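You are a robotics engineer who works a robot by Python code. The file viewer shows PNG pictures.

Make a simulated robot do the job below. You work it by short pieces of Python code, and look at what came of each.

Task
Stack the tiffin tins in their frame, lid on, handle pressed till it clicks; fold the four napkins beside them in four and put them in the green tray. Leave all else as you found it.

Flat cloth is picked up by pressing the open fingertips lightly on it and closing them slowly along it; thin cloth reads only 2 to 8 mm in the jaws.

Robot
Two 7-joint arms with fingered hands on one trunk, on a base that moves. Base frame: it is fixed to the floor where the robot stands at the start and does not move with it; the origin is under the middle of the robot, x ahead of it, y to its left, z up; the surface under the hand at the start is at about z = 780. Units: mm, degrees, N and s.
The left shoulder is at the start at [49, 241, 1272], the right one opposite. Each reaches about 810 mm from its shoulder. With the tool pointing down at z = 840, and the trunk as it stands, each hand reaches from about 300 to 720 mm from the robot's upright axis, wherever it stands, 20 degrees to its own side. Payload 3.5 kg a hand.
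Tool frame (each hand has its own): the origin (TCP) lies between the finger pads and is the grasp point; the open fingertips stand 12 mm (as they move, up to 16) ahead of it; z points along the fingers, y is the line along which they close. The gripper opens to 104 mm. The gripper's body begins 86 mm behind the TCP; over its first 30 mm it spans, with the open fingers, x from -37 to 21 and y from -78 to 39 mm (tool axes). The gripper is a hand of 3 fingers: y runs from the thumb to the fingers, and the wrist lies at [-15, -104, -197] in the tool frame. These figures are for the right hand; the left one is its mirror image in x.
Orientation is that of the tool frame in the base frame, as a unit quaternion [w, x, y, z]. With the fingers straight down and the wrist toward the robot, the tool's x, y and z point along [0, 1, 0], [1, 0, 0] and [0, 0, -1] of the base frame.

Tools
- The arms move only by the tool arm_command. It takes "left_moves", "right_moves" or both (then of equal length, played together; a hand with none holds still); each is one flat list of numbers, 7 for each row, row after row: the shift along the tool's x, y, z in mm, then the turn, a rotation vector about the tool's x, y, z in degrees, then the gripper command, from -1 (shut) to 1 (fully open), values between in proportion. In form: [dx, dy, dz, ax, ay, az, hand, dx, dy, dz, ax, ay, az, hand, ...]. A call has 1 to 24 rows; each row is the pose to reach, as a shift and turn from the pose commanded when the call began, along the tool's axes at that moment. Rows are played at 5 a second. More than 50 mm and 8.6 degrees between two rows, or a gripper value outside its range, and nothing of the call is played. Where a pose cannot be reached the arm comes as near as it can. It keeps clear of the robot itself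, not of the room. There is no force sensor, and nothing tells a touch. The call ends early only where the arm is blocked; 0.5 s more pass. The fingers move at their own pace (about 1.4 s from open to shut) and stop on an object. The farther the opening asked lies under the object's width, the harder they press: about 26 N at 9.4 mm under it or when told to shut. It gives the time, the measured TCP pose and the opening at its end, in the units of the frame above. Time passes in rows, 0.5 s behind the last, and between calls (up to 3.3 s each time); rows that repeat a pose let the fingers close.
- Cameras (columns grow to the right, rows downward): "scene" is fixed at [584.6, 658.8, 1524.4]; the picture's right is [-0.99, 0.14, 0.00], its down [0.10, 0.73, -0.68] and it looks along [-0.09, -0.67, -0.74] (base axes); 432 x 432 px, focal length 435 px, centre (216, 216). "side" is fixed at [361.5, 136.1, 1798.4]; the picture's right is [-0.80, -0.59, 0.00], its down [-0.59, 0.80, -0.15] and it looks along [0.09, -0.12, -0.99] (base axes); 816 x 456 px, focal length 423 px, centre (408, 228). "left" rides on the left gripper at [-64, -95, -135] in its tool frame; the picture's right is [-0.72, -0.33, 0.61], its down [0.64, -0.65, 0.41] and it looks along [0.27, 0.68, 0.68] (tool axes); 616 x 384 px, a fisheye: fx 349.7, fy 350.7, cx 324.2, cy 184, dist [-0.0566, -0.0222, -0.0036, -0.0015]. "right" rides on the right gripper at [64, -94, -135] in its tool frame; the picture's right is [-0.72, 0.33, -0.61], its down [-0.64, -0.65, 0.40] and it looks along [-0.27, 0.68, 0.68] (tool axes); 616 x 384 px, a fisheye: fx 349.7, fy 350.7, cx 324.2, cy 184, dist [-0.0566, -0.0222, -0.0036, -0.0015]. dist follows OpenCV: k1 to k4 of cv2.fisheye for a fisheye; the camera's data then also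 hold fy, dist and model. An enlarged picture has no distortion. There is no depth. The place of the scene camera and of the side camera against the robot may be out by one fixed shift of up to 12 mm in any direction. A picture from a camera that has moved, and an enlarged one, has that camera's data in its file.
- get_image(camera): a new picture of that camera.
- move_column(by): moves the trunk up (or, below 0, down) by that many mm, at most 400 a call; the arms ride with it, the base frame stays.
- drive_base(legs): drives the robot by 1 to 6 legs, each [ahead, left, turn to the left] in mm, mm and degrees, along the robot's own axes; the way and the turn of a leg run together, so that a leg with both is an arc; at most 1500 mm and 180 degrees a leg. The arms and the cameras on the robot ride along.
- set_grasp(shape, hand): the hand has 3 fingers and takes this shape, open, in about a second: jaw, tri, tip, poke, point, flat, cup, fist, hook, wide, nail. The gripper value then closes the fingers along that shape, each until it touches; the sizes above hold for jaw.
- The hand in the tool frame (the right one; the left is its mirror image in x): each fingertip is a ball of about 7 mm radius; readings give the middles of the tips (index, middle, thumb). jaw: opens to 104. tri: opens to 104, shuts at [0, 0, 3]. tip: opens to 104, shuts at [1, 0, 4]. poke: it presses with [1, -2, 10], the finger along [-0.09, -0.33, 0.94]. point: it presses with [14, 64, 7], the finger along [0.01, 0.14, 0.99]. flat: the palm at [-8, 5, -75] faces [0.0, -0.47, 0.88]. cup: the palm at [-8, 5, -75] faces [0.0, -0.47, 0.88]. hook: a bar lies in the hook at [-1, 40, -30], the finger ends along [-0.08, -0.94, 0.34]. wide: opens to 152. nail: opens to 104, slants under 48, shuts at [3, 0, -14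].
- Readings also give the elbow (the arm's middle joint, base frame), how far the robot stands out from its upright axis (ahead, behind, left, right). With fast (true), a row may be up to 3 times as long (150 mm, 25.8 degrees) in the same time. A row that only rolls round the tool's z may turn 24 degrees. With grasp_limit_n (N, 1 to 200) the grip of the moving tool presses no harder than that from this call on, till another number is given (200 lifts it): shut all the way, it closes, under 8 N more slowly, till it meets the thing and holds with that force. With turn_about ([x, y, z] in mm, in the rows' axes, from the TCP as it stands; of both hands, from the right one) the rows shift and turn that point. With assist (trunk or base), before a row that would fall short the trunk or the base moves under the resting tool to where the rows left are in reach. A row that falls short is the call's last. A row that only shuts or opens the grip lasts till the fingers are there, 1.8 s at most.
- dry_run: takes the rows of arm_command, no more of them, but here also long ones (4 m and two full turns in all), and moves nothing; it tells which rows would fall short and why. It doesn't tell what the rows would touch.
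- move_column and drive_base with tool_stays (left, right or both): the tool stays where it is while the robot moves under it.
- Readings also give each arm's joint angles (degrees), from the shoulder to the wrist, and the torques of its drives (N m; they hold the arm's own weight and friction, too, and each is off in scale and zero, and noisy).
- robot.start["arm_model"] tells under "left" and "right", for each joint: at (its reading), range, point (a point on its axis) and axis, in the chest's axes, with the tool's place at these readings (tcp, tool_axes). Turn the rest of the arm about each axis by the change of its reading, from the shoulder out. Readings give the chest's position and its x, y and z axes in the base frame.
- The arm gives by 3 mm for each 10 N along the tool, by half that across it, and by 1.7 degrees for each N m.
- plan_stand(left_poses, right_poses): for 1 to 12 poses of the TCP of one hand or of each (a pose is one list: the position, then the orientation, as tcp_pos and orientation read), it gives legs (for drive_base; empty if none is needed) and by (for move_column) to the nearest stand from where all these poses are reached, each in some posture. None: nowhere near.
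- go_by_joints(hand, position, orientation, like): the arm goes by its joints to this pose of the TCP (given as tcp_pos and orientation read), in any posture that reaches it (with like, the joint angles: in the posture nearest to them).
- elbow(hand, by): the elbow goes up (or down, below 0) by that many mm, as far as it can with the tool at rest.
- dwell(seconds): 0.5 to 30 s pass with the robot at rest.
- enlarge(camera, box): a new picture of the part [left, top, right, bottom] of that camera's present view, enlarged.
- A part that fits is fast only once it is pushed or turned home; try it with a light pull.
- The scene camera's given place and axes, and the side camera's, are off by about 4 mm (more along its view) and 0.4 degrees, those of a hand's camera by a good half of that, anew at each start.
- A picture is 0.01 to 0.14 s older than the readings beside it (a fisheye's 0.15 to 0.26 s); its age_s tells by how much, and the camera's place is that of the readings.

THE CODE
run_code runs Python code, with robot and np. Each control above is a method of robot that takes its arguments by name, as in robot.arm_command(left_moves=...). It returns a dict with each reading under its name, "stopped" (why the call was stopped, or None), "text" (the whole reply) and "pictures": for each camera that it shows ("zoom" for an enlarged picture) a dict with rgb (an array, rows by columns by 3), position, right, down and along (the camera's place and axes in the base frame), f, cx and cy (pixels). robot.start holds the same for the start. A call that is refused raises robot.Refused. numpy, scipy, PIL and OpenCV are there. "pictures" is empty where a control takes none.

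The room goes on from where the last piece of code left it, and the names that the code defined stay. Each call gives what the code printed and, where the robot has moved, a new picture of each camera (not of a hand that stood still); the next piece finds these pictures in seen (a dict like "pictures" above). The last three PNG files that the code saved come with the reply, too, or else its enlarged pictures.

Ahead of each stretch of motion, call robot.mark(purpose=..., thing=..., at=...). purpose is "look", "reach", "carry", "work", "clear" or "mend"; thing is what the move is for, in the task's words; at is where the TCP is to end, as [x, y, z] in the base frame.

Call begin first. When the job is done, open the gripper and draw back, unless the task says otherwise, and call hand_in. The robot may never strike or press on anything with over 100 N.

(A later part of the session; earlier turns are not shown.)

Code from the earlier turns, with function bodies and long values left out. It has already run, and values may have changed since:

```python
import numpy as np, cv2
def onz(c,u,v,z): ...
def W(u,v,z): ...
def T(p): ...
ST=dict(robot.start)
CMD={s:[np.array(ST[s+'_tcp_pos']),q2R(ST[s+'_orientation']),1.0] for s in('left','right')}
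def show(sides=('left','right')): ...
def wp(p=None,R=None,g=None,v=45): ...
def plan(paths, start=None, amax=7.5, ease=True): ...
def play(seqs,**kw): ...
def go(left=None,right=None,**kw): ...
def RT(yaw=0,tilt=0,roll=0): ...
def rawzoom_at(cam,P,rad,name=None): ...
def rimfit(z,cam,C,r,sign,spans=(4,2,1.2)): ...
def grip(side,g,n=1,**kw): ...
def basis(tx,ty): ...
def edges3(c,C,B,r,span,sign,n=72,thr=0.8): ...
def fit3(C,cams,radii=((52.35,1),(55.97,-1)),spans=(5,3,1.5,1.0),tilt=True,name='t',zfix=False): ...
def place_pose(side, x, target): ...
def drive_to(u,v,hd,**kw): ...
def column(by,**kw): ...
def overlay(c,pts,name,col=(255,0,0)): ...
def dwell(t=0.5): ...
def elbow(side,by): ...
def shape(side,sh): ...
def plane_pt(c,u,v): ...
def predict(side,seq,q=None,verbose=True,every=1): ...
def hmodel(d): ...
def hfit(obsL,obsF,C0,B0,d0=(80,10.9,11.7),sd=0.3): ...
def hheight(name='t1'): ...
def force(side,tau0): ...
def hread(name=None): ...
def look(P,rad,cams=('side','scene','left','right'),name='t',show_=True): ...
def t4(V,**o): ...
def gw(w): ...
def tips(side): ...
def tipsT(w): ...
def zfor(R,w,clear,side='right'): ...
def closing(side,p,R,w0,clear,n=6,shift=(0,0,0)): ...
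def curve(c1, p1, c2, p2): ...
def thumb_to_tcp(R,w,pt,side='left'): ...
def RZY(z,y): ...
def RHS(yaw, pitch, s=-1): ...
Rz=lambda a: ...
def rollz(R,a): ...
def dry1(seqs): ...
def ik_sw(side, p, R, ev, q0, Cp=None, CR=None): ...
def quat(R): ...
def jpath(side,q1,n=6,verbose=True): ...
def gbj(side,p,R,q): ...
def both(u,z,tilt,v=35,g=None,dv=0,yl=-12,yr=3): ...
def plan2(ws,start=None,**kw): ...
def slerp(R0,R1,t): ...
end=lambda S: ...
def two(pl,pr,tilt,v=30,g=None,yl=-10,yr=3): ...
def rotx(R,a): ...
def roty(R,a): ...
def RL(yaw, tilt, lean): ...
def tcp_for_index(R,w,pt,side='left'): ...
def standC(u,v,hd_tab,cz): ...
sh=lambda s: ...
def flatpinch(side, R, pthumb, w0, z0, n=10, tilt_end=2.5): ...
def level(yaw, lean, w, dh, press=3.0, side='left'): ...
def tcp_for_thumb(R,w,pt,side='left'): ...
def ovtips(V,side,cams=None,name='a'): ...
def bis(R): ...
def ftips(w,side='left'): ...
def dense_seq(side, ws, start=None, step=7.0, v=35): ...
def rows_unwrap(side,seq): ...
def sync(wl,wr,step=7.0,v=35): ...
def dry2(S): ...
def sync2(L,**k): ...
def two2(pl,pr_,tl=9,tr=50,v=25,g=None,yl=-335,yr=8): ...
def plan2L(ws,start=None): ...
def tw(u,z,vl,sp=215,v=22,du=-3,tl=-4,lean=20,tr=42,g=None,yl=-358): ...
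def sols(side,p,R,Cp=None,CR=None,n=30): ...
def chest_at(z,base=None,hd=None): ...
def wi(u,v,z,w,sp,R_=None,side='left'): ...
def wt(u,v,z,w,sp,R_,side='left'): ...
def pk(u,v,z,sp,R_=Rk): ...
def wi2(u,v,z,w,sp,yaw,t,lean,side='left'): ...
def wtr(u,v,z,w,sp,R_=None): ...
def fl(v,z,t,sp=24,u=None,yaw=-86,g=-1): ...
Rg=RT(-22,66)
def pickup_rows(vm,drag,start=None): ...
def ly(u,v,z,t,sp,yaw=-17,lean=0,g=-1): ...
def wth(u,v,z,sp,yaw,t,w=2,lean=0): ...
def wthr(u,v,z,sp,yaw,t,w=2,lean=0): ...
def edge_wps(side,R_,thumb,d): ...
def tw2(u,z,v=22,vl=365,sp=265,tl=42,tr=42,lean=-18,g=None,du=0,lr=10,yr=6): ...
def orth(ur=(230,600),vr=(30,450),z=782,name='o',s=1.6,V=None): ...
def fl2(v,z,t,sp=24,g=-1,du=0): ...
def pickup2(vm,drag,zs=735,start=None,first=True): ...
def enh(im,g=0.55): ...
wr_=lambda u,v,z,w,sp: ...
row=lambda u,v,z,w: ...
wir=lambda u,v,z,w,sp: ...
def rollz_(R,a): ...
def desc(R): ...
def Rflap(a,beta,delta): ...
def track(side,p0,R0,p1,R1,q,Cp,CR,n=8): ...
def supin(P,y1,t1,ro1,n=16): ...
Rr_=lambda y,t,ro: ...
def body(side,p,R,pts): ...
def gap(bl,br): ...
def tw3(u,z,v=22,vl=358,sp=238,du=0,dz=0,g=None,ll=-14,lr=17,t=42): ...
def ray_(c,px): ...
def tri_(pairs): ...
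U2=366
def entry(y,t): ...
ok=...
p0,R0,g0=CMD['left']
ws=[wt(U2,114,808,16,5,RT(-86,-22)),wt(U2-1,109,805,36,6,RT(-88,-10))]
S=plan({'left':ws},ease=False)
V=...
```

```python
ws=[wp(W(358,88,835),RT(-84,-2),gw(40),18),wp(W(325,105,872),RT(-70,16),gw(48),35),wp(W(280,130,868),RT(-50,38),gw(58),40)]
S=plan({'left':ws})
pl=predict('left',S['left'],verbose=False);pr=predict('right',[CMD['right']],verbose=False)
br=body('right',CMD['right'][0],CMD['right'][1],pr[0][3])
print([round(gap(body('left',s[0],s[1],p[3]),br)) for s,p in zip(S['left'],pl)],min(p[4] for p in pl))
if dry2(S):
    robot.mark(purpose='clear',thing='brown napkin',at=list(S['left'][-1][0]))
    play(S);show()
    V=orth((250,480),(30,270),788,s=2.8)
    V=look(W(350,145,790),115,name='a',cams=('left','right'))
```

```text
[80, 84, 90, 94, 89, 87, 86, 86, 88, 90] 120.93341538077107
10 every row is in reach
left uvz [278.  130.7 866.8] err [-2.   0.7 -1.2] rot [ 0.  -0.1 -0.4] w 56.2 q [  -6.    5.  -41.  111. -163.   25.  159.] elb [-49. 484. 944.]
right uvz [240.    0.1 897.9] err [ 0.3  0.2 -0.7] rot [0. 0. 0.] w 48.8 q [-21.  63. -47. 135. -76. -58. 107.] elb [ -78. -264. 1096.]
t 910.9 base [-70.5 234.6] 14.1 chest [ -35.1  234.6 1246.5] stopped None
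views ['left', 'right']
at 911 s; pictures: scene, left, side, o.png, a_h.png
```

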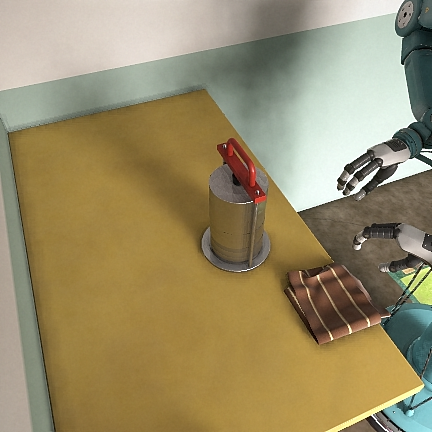

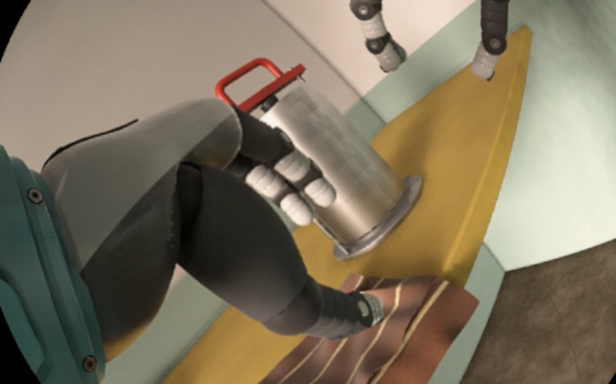

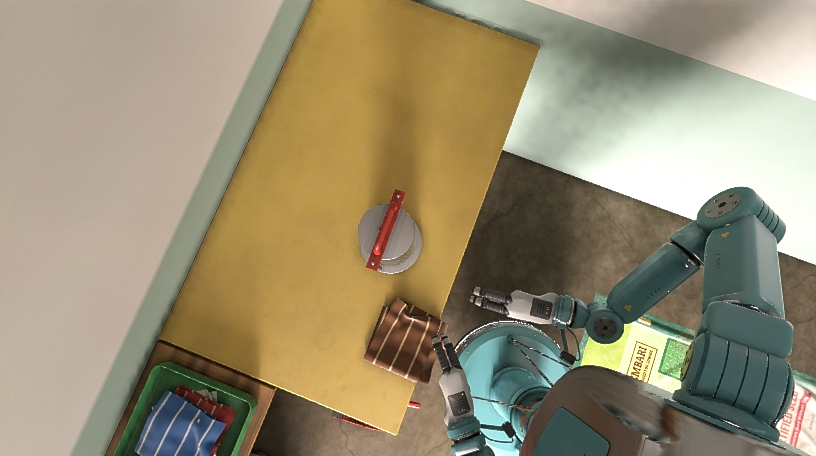

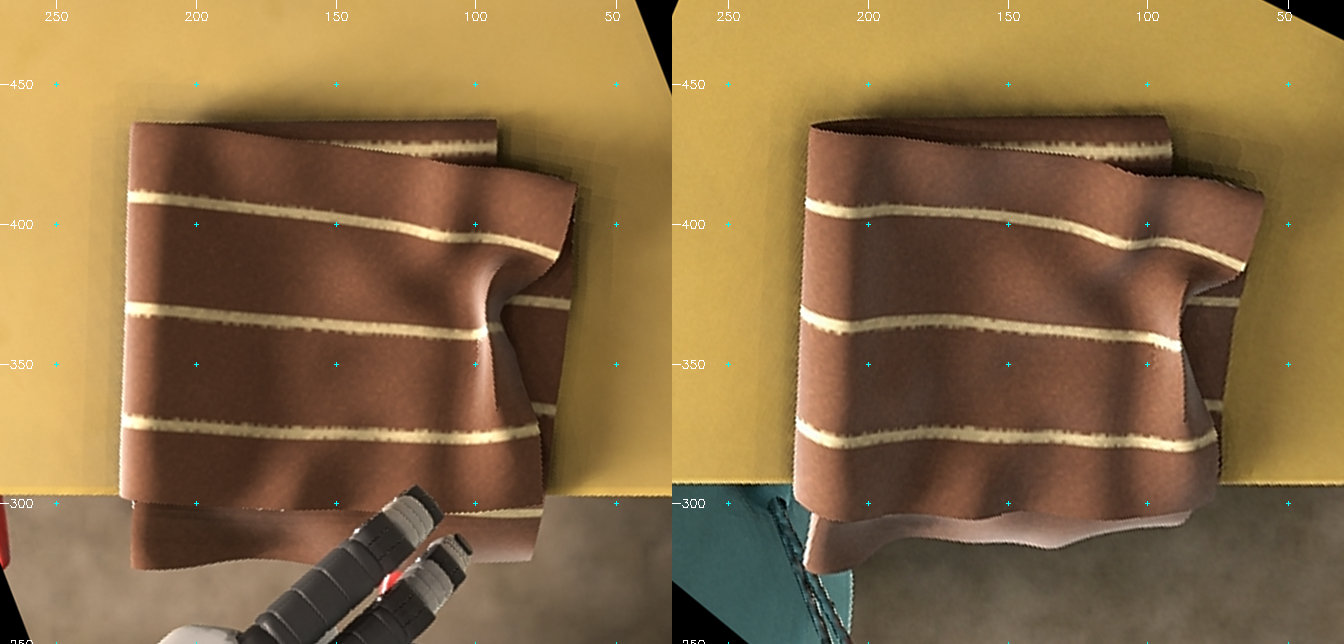

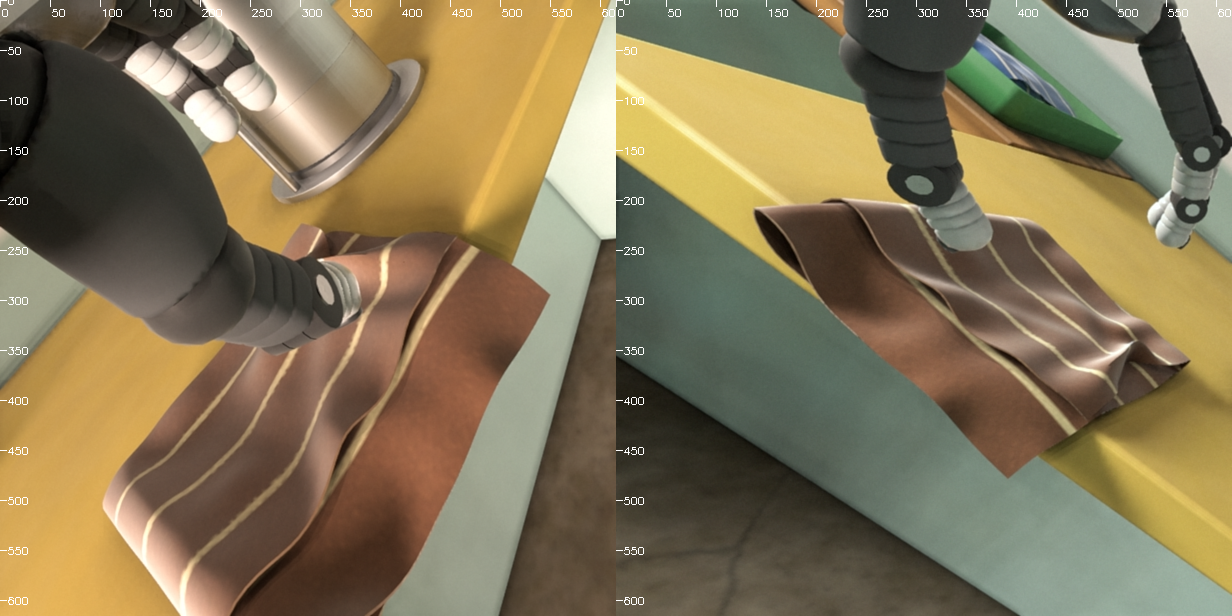

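```python
print('corner',t4(V,left=(549,295),right=(1008-616,477)))
vm=152;drag=26
S,pf=pickup2(vm,drag,zs=733,first=False)
for p,R,g in S['left']:
    w=(g+1)*52;print(T(p+ftips(w)@R.T).round().tolist(),round(w))
dry2(S)
pl=predict('left',S['left'],verbose=False)
print([round(gap(body('left',s[0],s[1],p[3]),br)) for s,p in zip(S['left'],pl)],min(p[4] for p in pl))
print(pl[-1][0].round())
```

```text
corner (array([276.1,  82.7, 757.4]), array([0., 0.]))
[[289.0, 114.0, 887.0], [301.0, 126.0, 887.0], [253.0, 160.0, 839.0]] 60
[[282.0, 130.0, 882.0], [293.0, 143.0, 882.0], [242.0, 171.0, 828.0]] 64
[[279.0, 140.0, 872.0], [288.0, 155.0, 872.0], [236.0, 177.0, 811.0]] 68
[[277.0, 147.0, 858.0], [285.0, 162.0, 859.0], [235.0, 177.0, 789.0]] 71
[[277.0, 149.0, 842.0], [284.0, 165.0, 842.0], [238.0, 175.0, 765.0]] 75
[[286.0, 146.0, 827.0], [292.0, 162.0, 827.0], [250.0, 168.0, 745.0]] 77
[[300.0, 141.0, 817.0], [306.0, 157.0, 817.0], [266.0, 161.0, 733.0]] 78
[[313.0, 139.0, 815.0], [319.0, 155.0, 816.0], [280.0, 159.0, 734.0]] 74
[[323.0, 141.0, 810.0], [329.0, 157.0, 810.0], [294.0, 159.0, 738.0]] 64
[[326.0, 144.0, 800.0], [332.0, 160.0, 800.0], [304.0, 159.0, 743.0]] 47
[[325.0, 144.0, 791.0], [331.0, 160.0, 791.0], [306.0, 158.0, 740.0]] 41
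[[321.0, 144.0, 786.0], [327.0, 160.0, 786.0], [303.0, 157.0, 741.0]] 35
[[315.0, 144.0, 786.0], [321.0, 160.0, 786.0], [298.0, 157.0, 742.0]] 33
[[309.0, 144.0, 786.0], [315.0, 160.0, 786.0], [292.0, 157.0, 743.0]] 32
[[303.0, 144.0, 787.0], [309.0, 160.0, 787.0], [286.0, 157.0, 744.0]] 32
[[300.0, 144.0, 787.0], [306.0, 160.0, 788.0], [284.0, 157.0, 745.0]] 32
[[299.0, 144.0, 788.0], [305.0, 160.0, 789.0], [286.0, 155.0, 755.0]] 22
[[299.0, 144.0, 790.0], [305.0, 160.0, 790.0], [290.0, 154.0, 765.0]] 13
[[299.0, 144.0, 791.0], [305.0, 160.0, 791.0], [292.0, 153.0, 772.0]] 6
[[299.0, 144.0, 791.0], [305.0, 160.0, 792.0], [295.0, 152.0, 778.0]] 0
[[299.0, 144.0, 791.0], [305.0, 160.0, 792.0], [295.0, 152.0, 778.0]] 0
21 every row is in reach
[98, 111, 122, 130, 136, 146, 148, 143, 142, 144, 147, 147, 148, 148, 149, 149, 145, 142, 139, 137, 137] 208.95826706797646
[  -1.   -4.  -50.   58. -148.  -56.  146.]
at 911 s; pictures: scene, side
```

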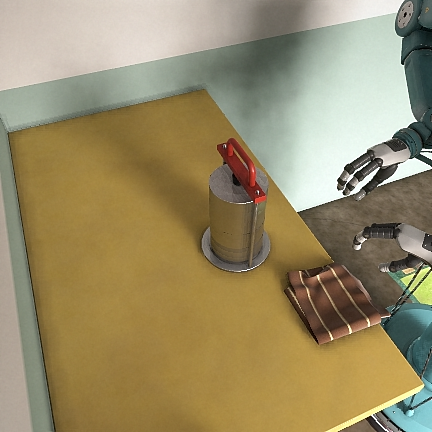

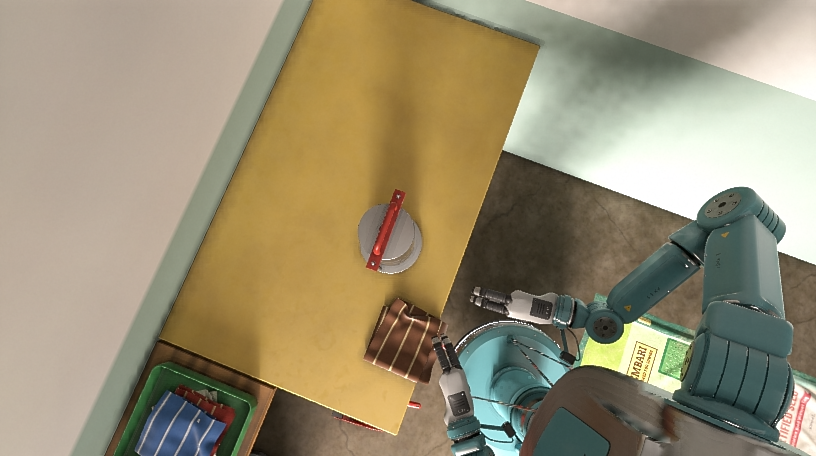

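```python
pf=tcp_for_thumb(Rg,0,W(294.5,vm,777.5));tt=T(pf+ftips(0)@Rg.T);iu,iv=tt[0,:2]
ws=[wt(236,vm+24,772,74,40,RT(-26,58)),wt(264,vm+10,733,78,22,Rg),wt(286,vm+6,733,74,14,Rg),wi(iu+drag+1,iv,803,56,12,Rg),wi(iu+drag,iv,788,41,6,Rg),wi(iu+1,iv,788,34,6,Rg)]
S=plan({'left':ws})
for w,z in[(23,788.5),(13,790),(6,791),(0,791.5),(0,791.5)]:
    S['left'].append((tcp_for_index(Rg,w,W(iu,iv,z),'left'),Rg,gw(w)))
for p,R,g in S['left'][7:]:
    w=(g+1)*52;print(T(p+ftips(w)@R.T).round().tolist(),round(w))
if dry2(S):
    robot.mark(purpose='reach',thing='brown napkin',at=list(S['left'][-1][0]))
    play(S,grasp_limit_n=12);show()
    V=orth((220,450),(30,270),788,s=2.8)
    V=look(W(295,150,780),80,name='a',cams=('left','right'))
    print(np.round(ST['left_fingertips']))
```

```text
[[311.0, 139.0, 816.0], [317.0, 155.0, 816.0], [278.0, 159.0, 733.0]] 76
[[322.0, 140.0, 811.0], [328.0, 156.0, 811.0], [291.0, 159.0, 734.0]] 70
[[326.0, 144.0, 801.0], [332.0, 160.0, 801.0], [302.0, 160.0, 739.0]] 53
[[325.0, 144.0, 791.0], [331.0, 160.0, 791.0], [304.0, 159.0, 737.0]] 44
[[320.0, 144.0, 786.0], [326.0, 160.0, 786.0], [302.0, 158.0, 739.0]] 37
[[314.0, 144.0, 786.0], [320.0, 160.0, 786.0], [297.0, 157.0, 741.0]] 35
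[[309.0, 144.0, 786.0], [315.0, 160.0, 787.0], [291.0, 157.0, 742.0]] 34
[[303.0, 144.0, 787.0], [309.0, 160.0, 788.0], [286.0, 157.0, 743.0]] 34
[[300.0, 144.0, 788.0], [306.0, 160.0, 788.0], [283.0, 157.0, 744.0]] 34
[[299.0, 144.0, 788.0], [305.0, 160.0, 789.0], [286.0, 155.0, 754.0]] 23
[[299.0, 144.0, 790.0], [305.0, 160.0, 790.0], [290.0, 154.0, 765.0]] 13
[[299.0, 144.0, 791.0], [305.0, 160.0, 791.0], [292.0, 153.0, 772.0]] 6
[[299.0, 144.0, 791.0], [305.0, 160.0, 792.0], [295.0, 152.0, 778.0]] 0
[[299.0, 144.0, 791.0], [305.0, 160.0, 792.0], [295.0, 152.0, 778.0]] 0
21 every row is in reach
left uvz [293.5 151.8 785.1] err [-1.7  0.  -1.6] rot [ 0.1  0.1 -0.2] w 6.8 q [   6.    1.  -66.   58. -128.  -62.  138.] elb [  5. 453. 942.]
right uvz [240.    0.2 898. ] err [ 0.3  0.3 -0.6] rot [0. 0. 0.] w 48.8 q [-21.  63. -46. 135. -76. -58. 107.] elb [ -78. -264. 1095.]
t 915.5 base [-70.5 234.6] 14.1 chest [ -35.1  234.7 1246.2] stopped None
views ['left', 'right']
[[ -5.  10.   4.]
 [ 10.  10.   4.]
 [  0. -10.   2.]]
at 917 s; pictures: scene, left, side, o.png, a_h.png
```

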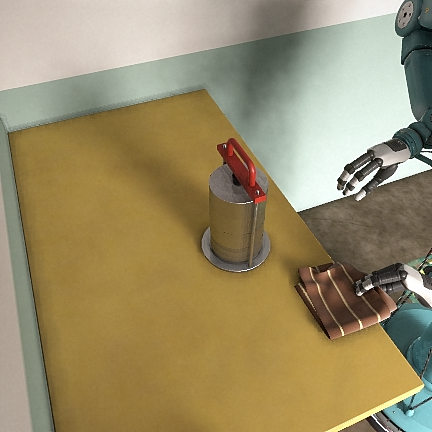

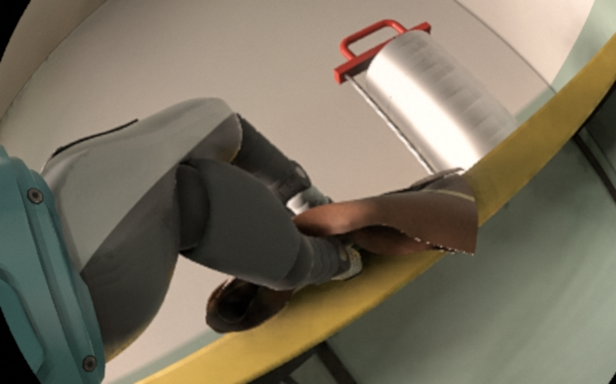

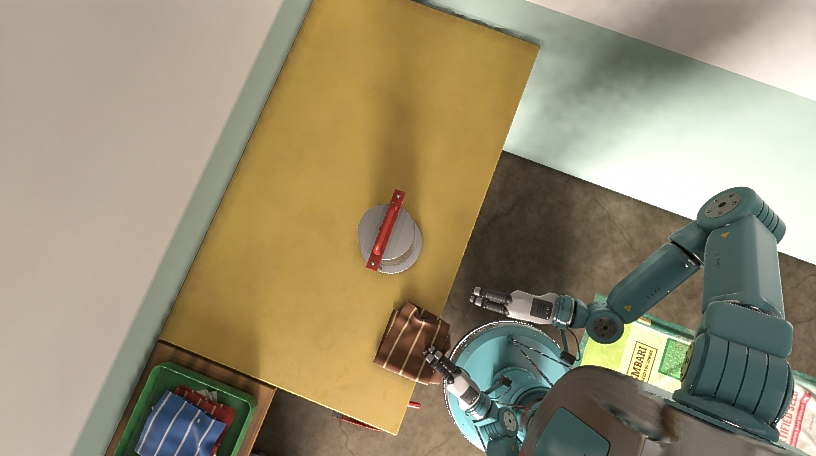

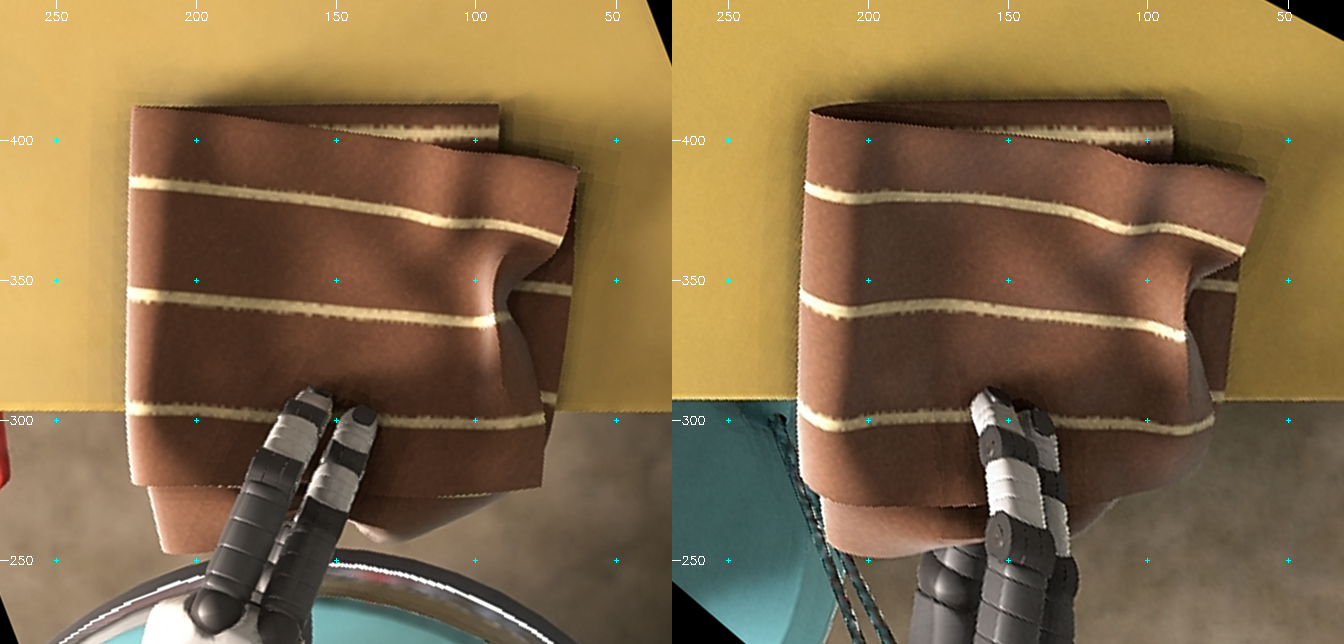

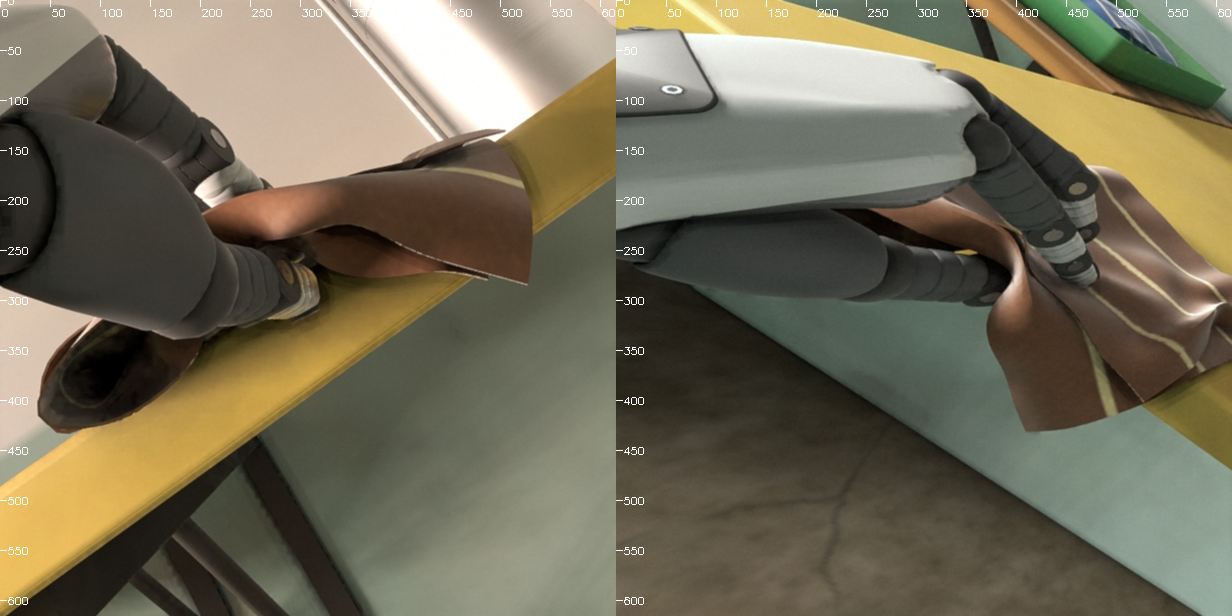

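```python
V=look(W(292,152,780),30,name='a',cams=('left','right'))
```

```text
views ['left', 'right']
at 917 s; pictures: a_h.png
```

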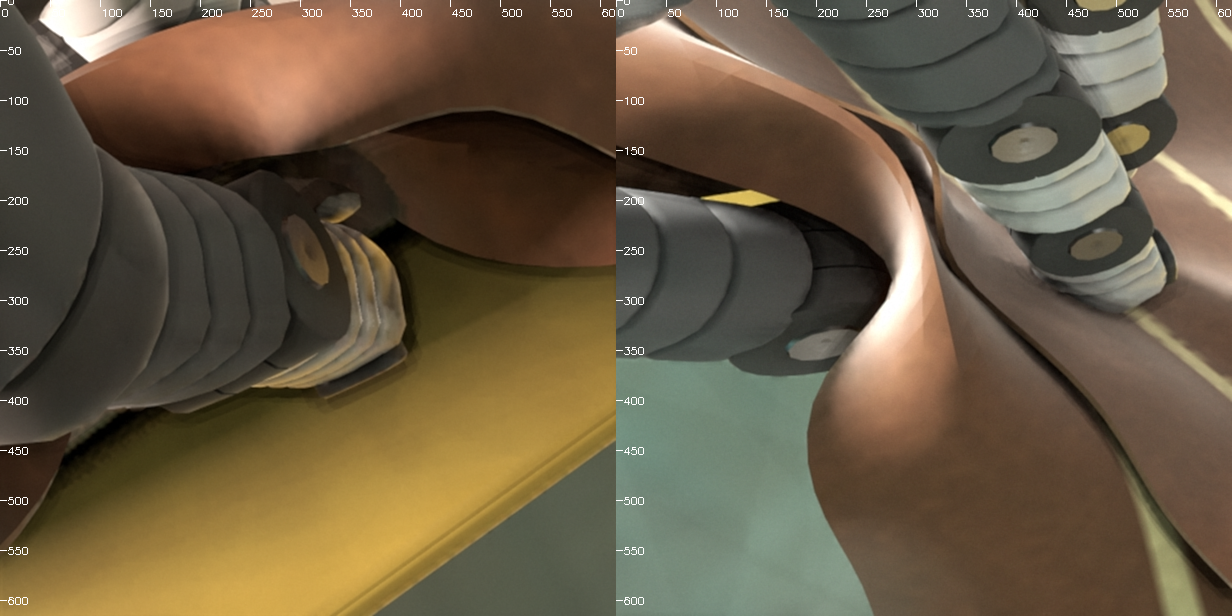

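```python
ws=[wp(W(298,vm,812),RT(-22,63),-1,12),wp(W(338,vm+8,872),RT(-19,52),-1,22),wp(W(400,195,945),RT(-12,40),-1,30)]
S=plan({'left':ws})
pl=predict('left',S['left'],verbose=False);print(min(p[4] for p in pl))
if dry2(S):
    robot.mark(purpose='carry',thing='brown napkin',at=list(S['left'][-1][0]))
    play(S);show()
    V=look(W(410,190,890),130,name='a')
```

```text
190.97634875341177
10 every row is in reach
left uvz [398.2 194.6 943.9] err [-1.8 -0.4 -1.1] rot [ 0.2 -0.3 -0.6] w 0.0 q [ 28.  13. -67. 112. -42. -68.  65.] elb [113. 513. 970.]
right uvz [240.1   0.3 897.9] err [ 0.3  0.4 -0.7] rot [0. 0. 0.] w 48.8 q [-21.  63. -47. 135. -76. -58. 107.] elb [ -78. -264. 1095.]
t 920.1 base [-70.5 234.6] 14.1 chest [ -35.2  234.8 1246.3] stopped None
views ['side', 'scene', 'left', 'right']
at 920 s; pictures: scene, left, side, a_f.png, a_h.png
```

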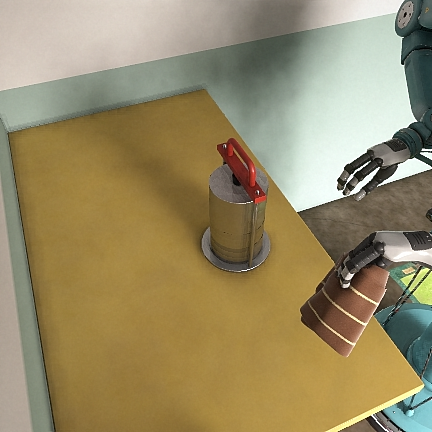

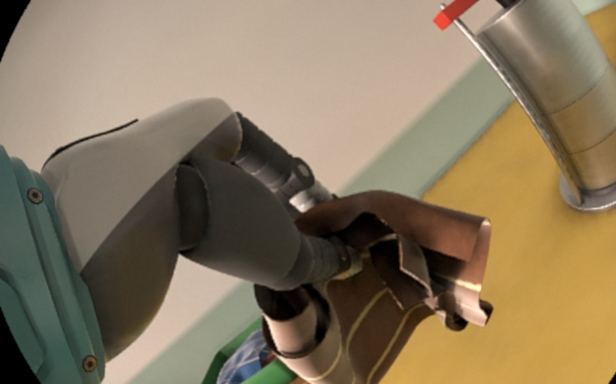

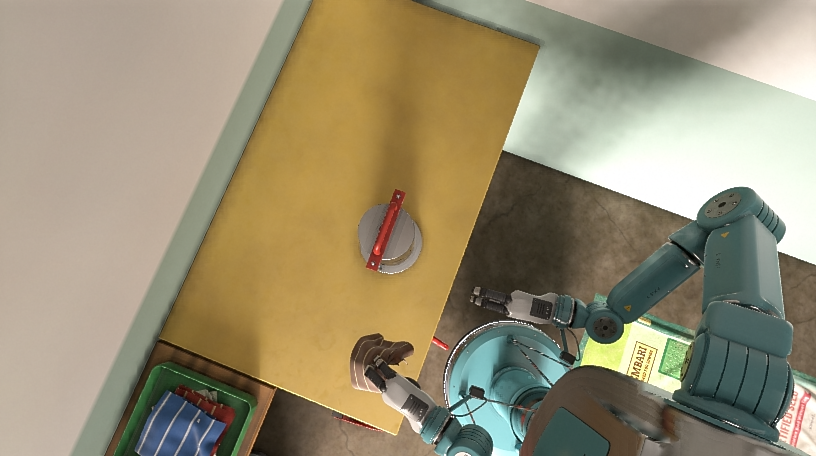

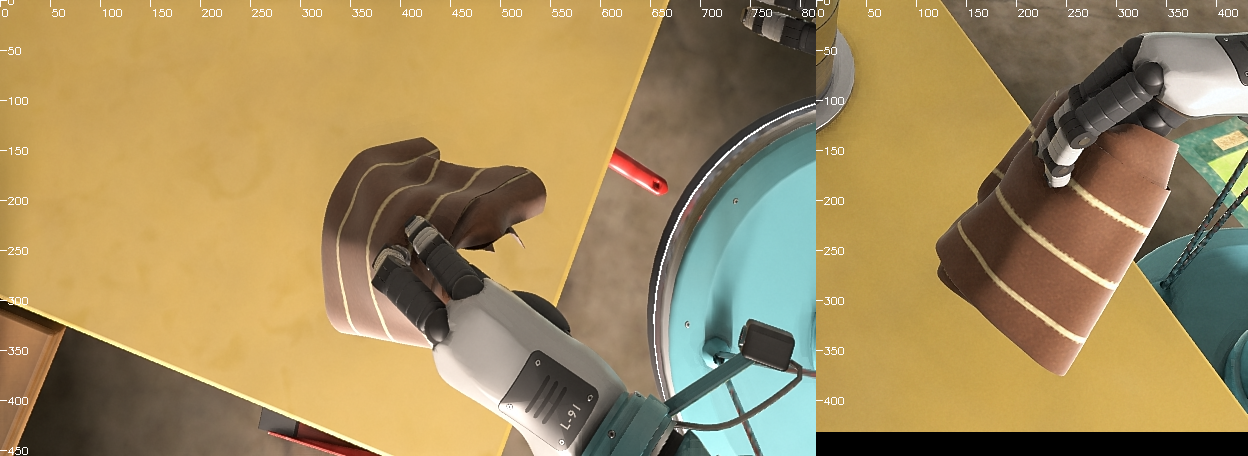

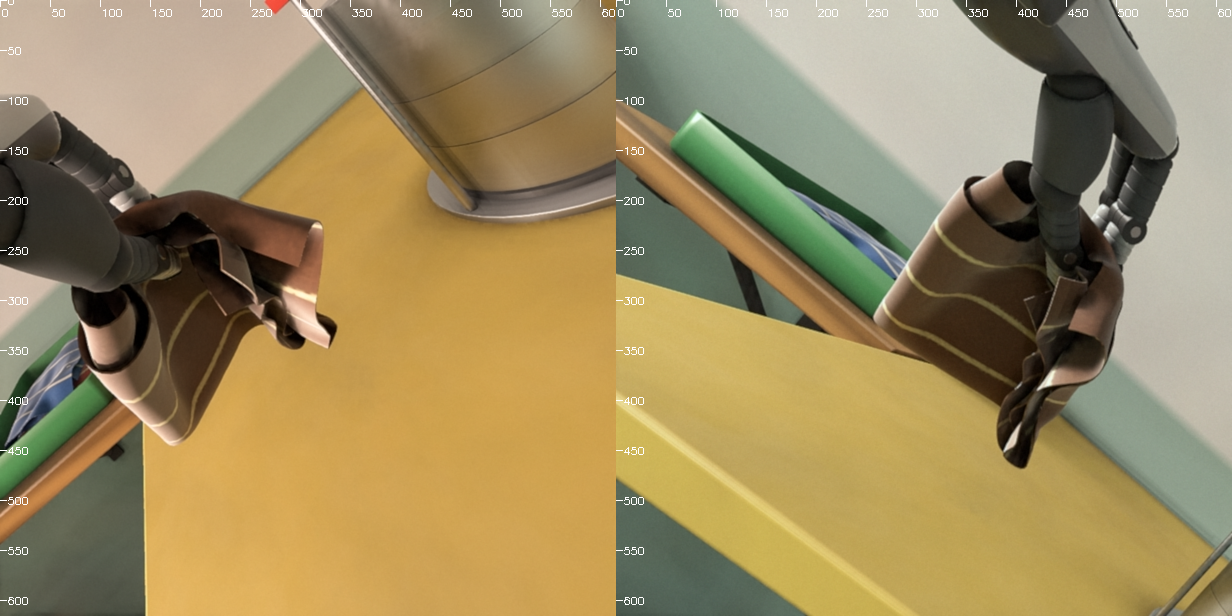

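```python
ws=[wp(W(435,300,995),RT(-7,36),-1,35),wp(W(470,420,1030),RT(-2,32),-1,35)]
S=plan({'left':ws})
if dry2(S):
    robot.mark(purpose='carry',thing='brown napkin',at=list(S['left'][-1][0]))
    play(S);show()
    V=look(W(745,510,820),150,name='a',cams=('side','left'))
```

```text
9 every row is in reach
left uvz [ 469.1  419.6 1029.3] err [-0.9 -0.4 -0.7] rot [-0.2 -0.  -0.3] w 0.0 q [ 35.  42. -41. 128.  -1. -72.  56.] elb [ 128.  661. 1049.]
right uvz [240.1   0.1 898. ] err [ 0.4  0.3 -0.6] rot [0. 0. 0.] w 48.8 q [-21.  63. -46. 135. -76. -58. 107.] elb [ -78. -264. 1095.]
t 922.5 base [-70.5 234.6] 14.1 chest [ -35.1  234.7 1246. ] stopped None
views ['side', 'left']
at 923 s; pictures: scene, left, side, a_f.png, a_h.png
```

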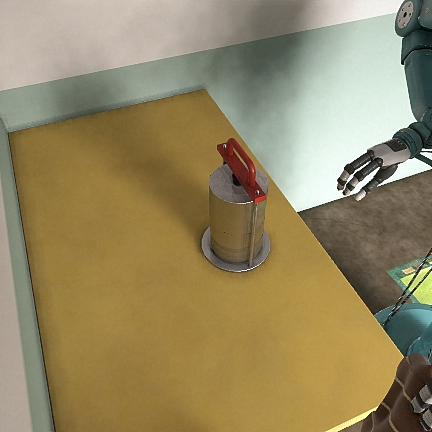

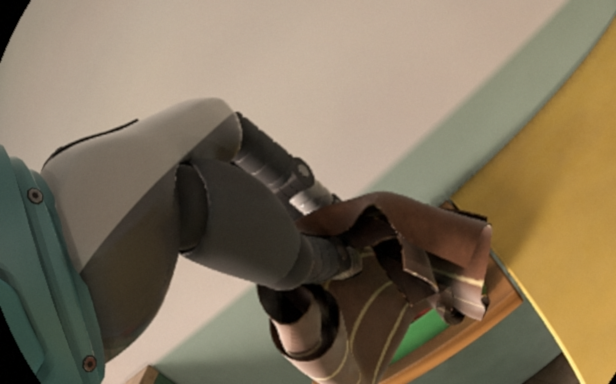

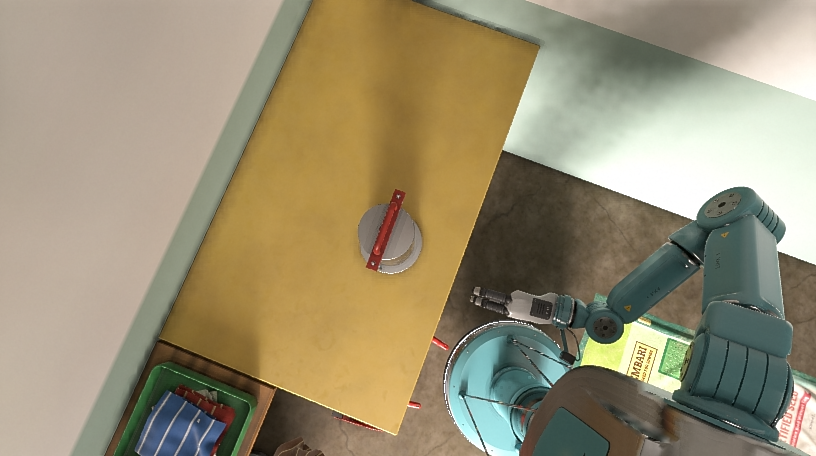

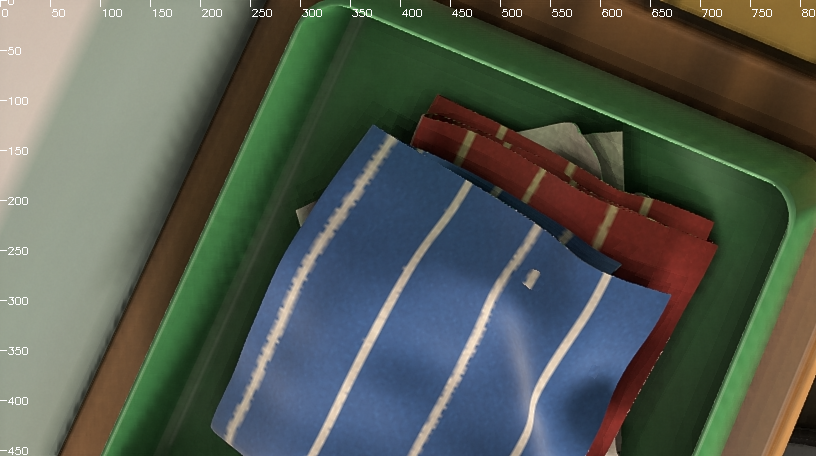

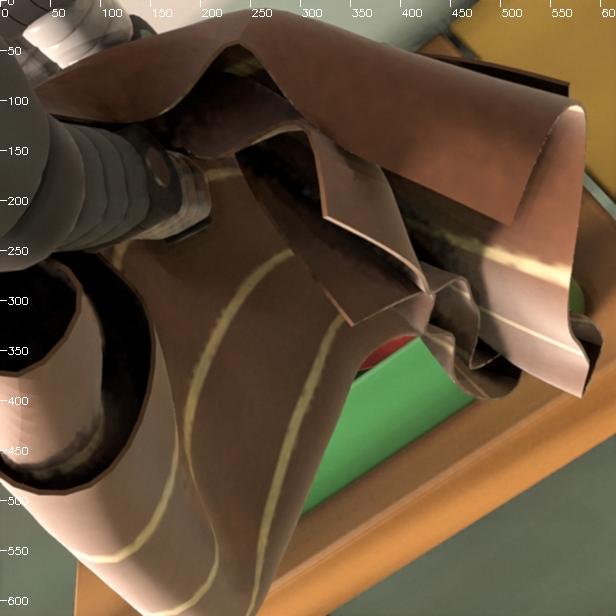

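```python
Vc=look(CMD['left'][0]+[0,0,-50],110,name='a',cams=('side','scene','left','right'),show_=False)
robot.mark(purpose='carry',thing='brown napkin',at=list(W(565,305,935)))
drive_to(-5,305,-5);column(-95);show()
V=look(CMD['left'][0]+[0,0,-50],110,name='a')
```

```text
left uvz [564.3 301.9 935.3] err [0. 0. 0.] rot [0. 0. 0.] w 0.0 q [ 22.  25. -21. 134.  -4. -74.  32.] elb [277. 583. 882.]
right uvz [210.3 -18.3 803.7] err [0. 0. 0.] rot [0. 0. 0.] w 48.8 q [-40.  50. -24. 136. -86. -43. 106.] elb [-218. -112.  998.]
t 926.6 base [ -4.3 308.9] -5.0 chest [  54.1  284.1 1151.3] stopped None
views ['side', 'scene', 'left', 'right']
at 927 s; pictures: scene, right, left, side, a_f.png, a_h.png
```

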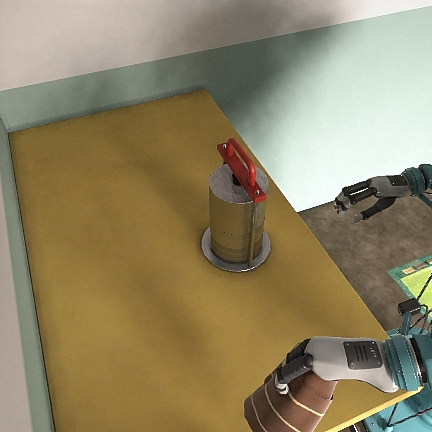

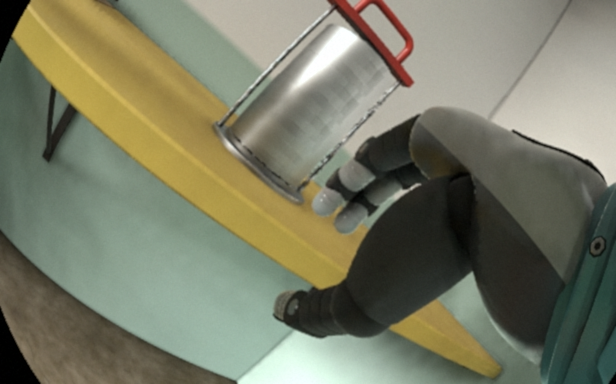

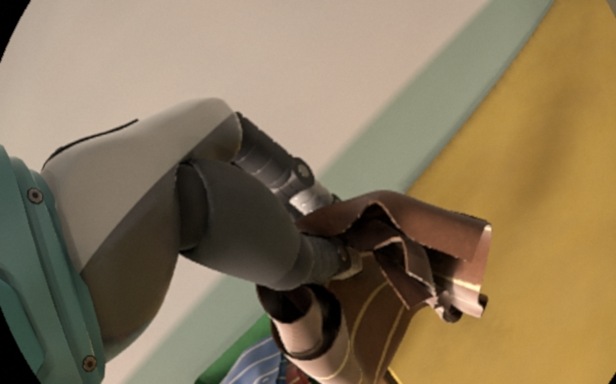

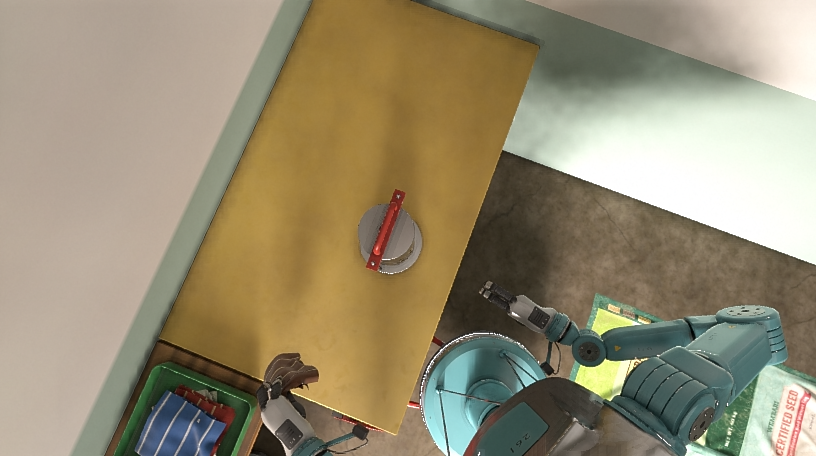

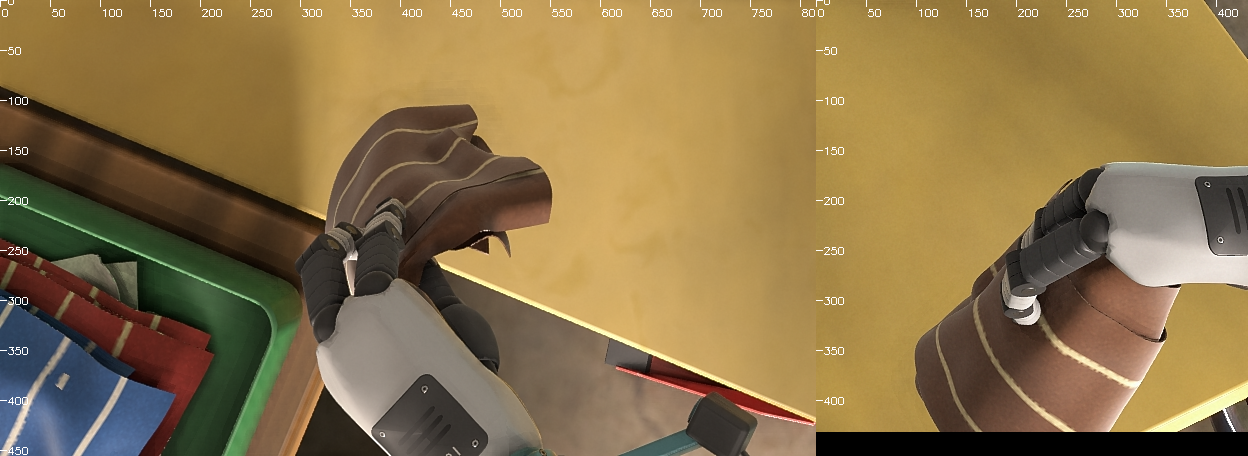

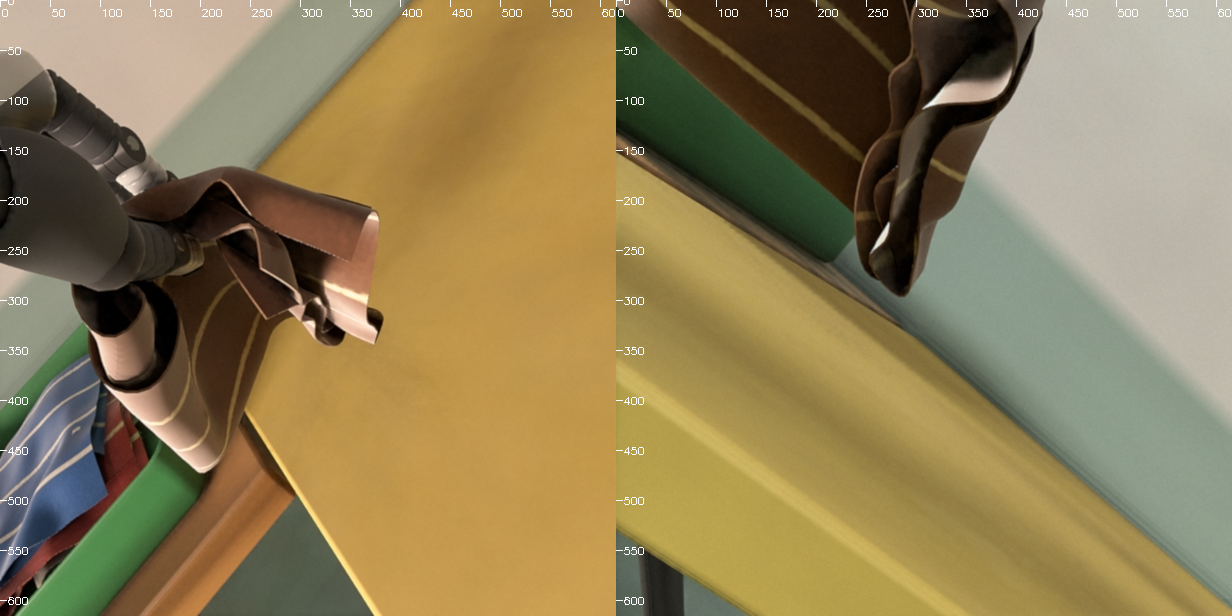

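```python
ws=[ly(680,425,982,24,40),ly(790,488,974,17,35),ly(824,495,952,16,20)]
S=plan({'left':ws})
if dry2(S):
    robot.mark(purpose='carry',thing='brown napkin',at=list(S['left'][-1][0]))
    play(S);show()
    V=look(W(780,500,860),150,name='a',cams=('side','left','right'))
```

```text
12 every row is in reach
left uvz [823.8 495.8 951.9] err [-0.2  0.8 -0.1] rot [ 0.1 -0.2  0.2] w 0.0 q [ 63.  36. -11.  62.  38. -61.  -6.] elb [ 418.  591. 1022.]
right uvz [210.7 -18.4 802.8] err [ 0.5 -0.1 -0.9] rot [0. 0. 0.] w 48.8 q [-40.  50. -24. 136. -86. -43. 106.] elb [-217. -111.  997.]
t 930.2 base [ -4.3 308.9] -5.0 chest [  54.6  283.8 1151.1] stopped None
views ['side', 'left']
at 931 s; pictures: scene, left, side, a_f.png, a_h.png
```

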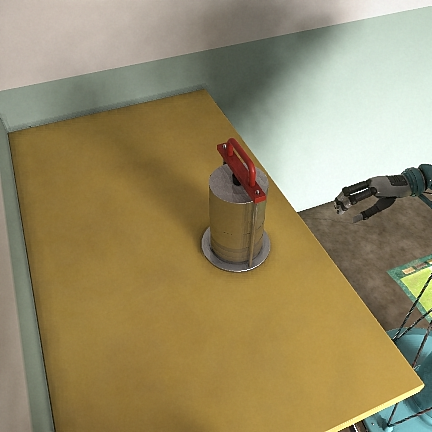

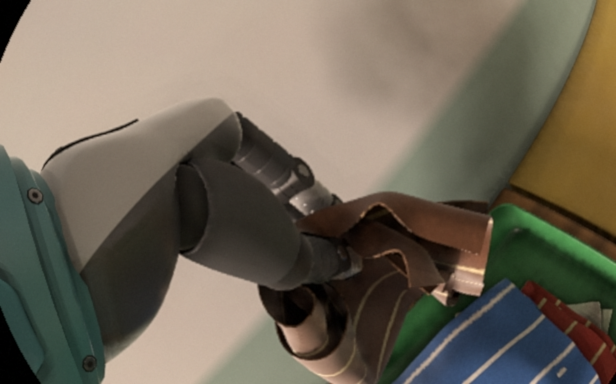

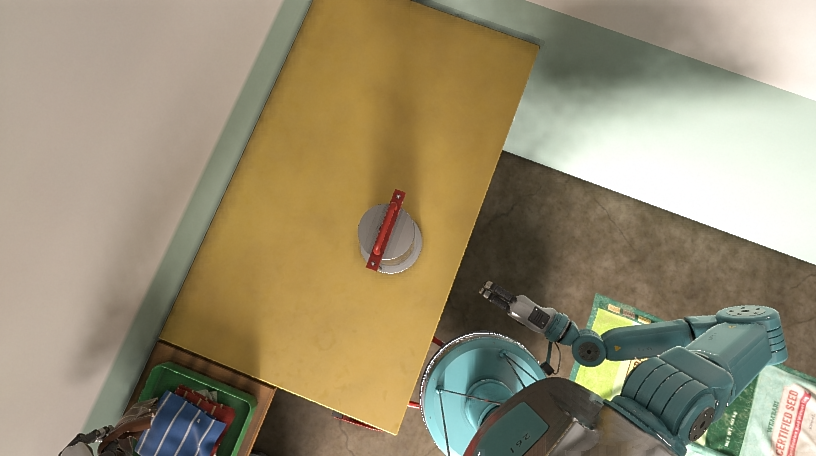

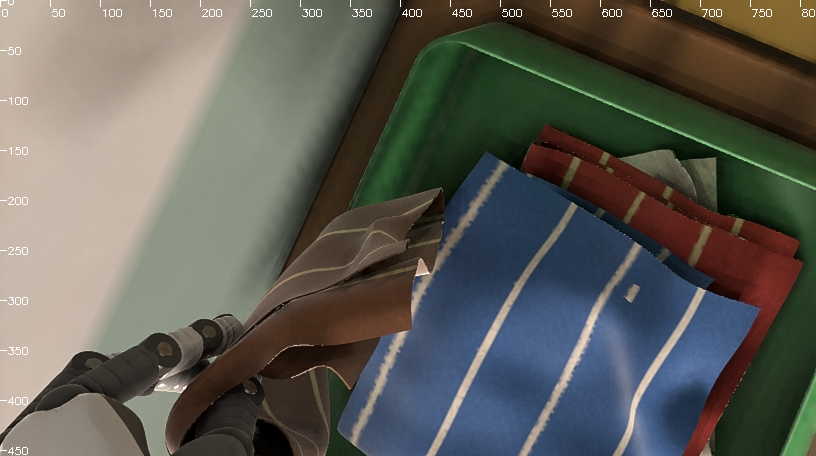

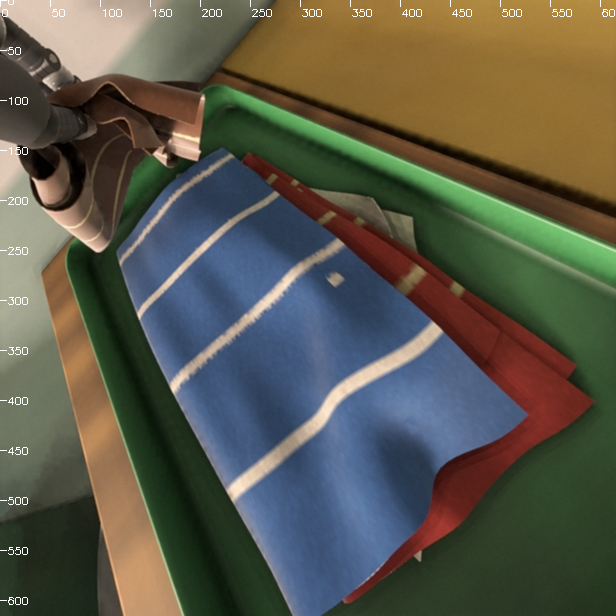

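```python
print('brown far right',t4(V,side=(442,188),left=(200,158)))
print('brown inner near corner',t4(V,side=(411,328),left=(187,121)))
print('brown lower pair far right',t4(V,side=(428,272),left=(170,168)))
print('blue far right',t4(V,side=(488,152),left=(224,149)))
print('blue near right',t4(V,side=(759,308),left=(527,414)))
print('blue s right',t4(V,side=(639,243),left=(341,241)),t4(V,side=(574,203),left=(277,194)))
print('spot',t4(V,side=(632,292),left=(335,279)))
print('rim far', T(onz(V['side'],400,115,825)) if False else '')
V2=look(W(820,500,860),85,name='a',cams=('side','left'))
```

```text
brown far right (array([828.7, 459.7, 810.6]), array([2.4, 2.4]))
brown inner near corner (array([759. , 456. , 948.5]), array([1., 1.]))
brown lower pair far right (array([806.6, 480.5, 855.4]), array([5.4, 5.4]))
blue far right (array([818.4, 439. , 806.5]), array([1., 1.]))
blue near right (array([666.9, 459.4, 802.9]), array([0.6, 0.6]))
blue s right (array([729.1, 447.1, 816.5]), array([0.5, 0.5])) (array([768.6, 445.1, 808.1]), array([1., 1.]))
spot (array([721.2, 466.7, 820.7]), array([0.7, 0.7]))
rim far 
views ['side', 'left']
at 931 s; pictures: a_f.png, a_h.png
```

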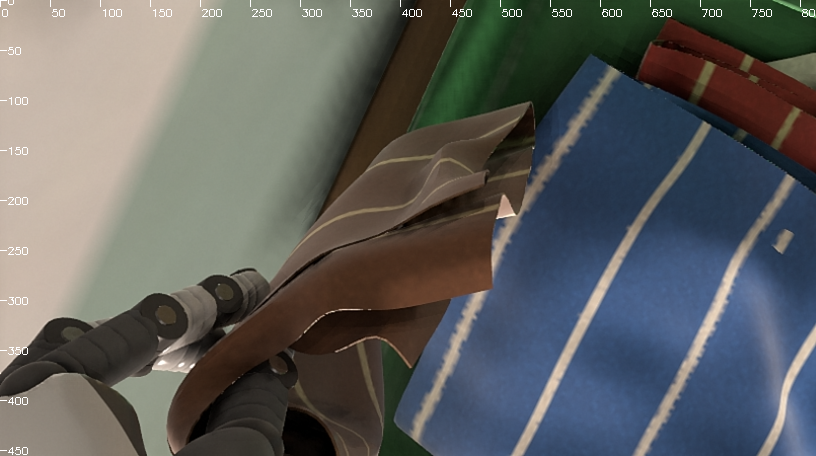

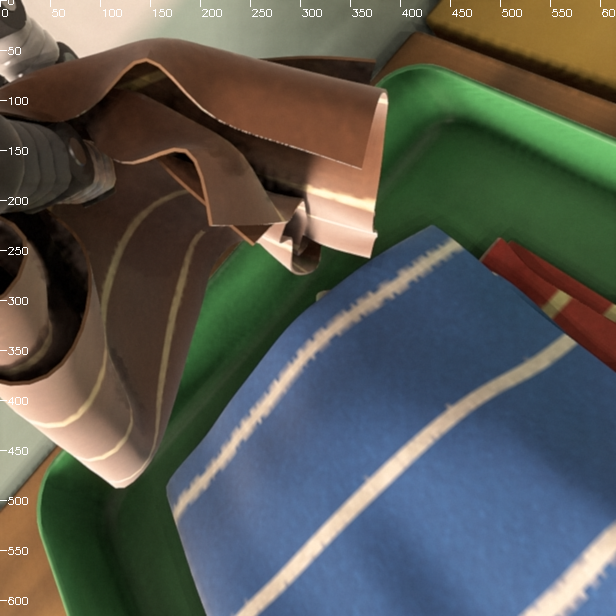

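```python
ws=[ly(816,496,926,16,18),ly(790,499,895,18,18),ly(755,505,868,21,16),ly(714,512,848,24,12)]
S=plan({'left':ws})
if dry2(S):
    robot.mark(purpose='carry',thing='brown napkin',at=list(S['left'][-1][0]))
    play(S);show()
    V=look(W(740,510,835),120,name='a',cams=('side','left'))
```

```text
12 every row is in reach
left uvz [713.7 512.9 848.3] err [-0.3  0.9  0.3] rot [0.1 0.1 0.3] w 0.0 q [ 21.  40.   3.  96.  34. -46.   6.] elb [289. 660. 926.]
right uvz [210.7 -18.4 802.8] err [ 0.4 -0.1 -0.9] rot [0. 0. 0.] w 48.8 q [-40.  50. -24. 136. -86. -43. 106.] elb [-217. -111.  997.]
t 933.5 base [ -4.3 308.9] -5.0 chest [  54.4  283.9 1151.2] stopped None
views ['side', 'left']
at 934 s; pictures: scene, left, side, a_f.png, a_h.png
```

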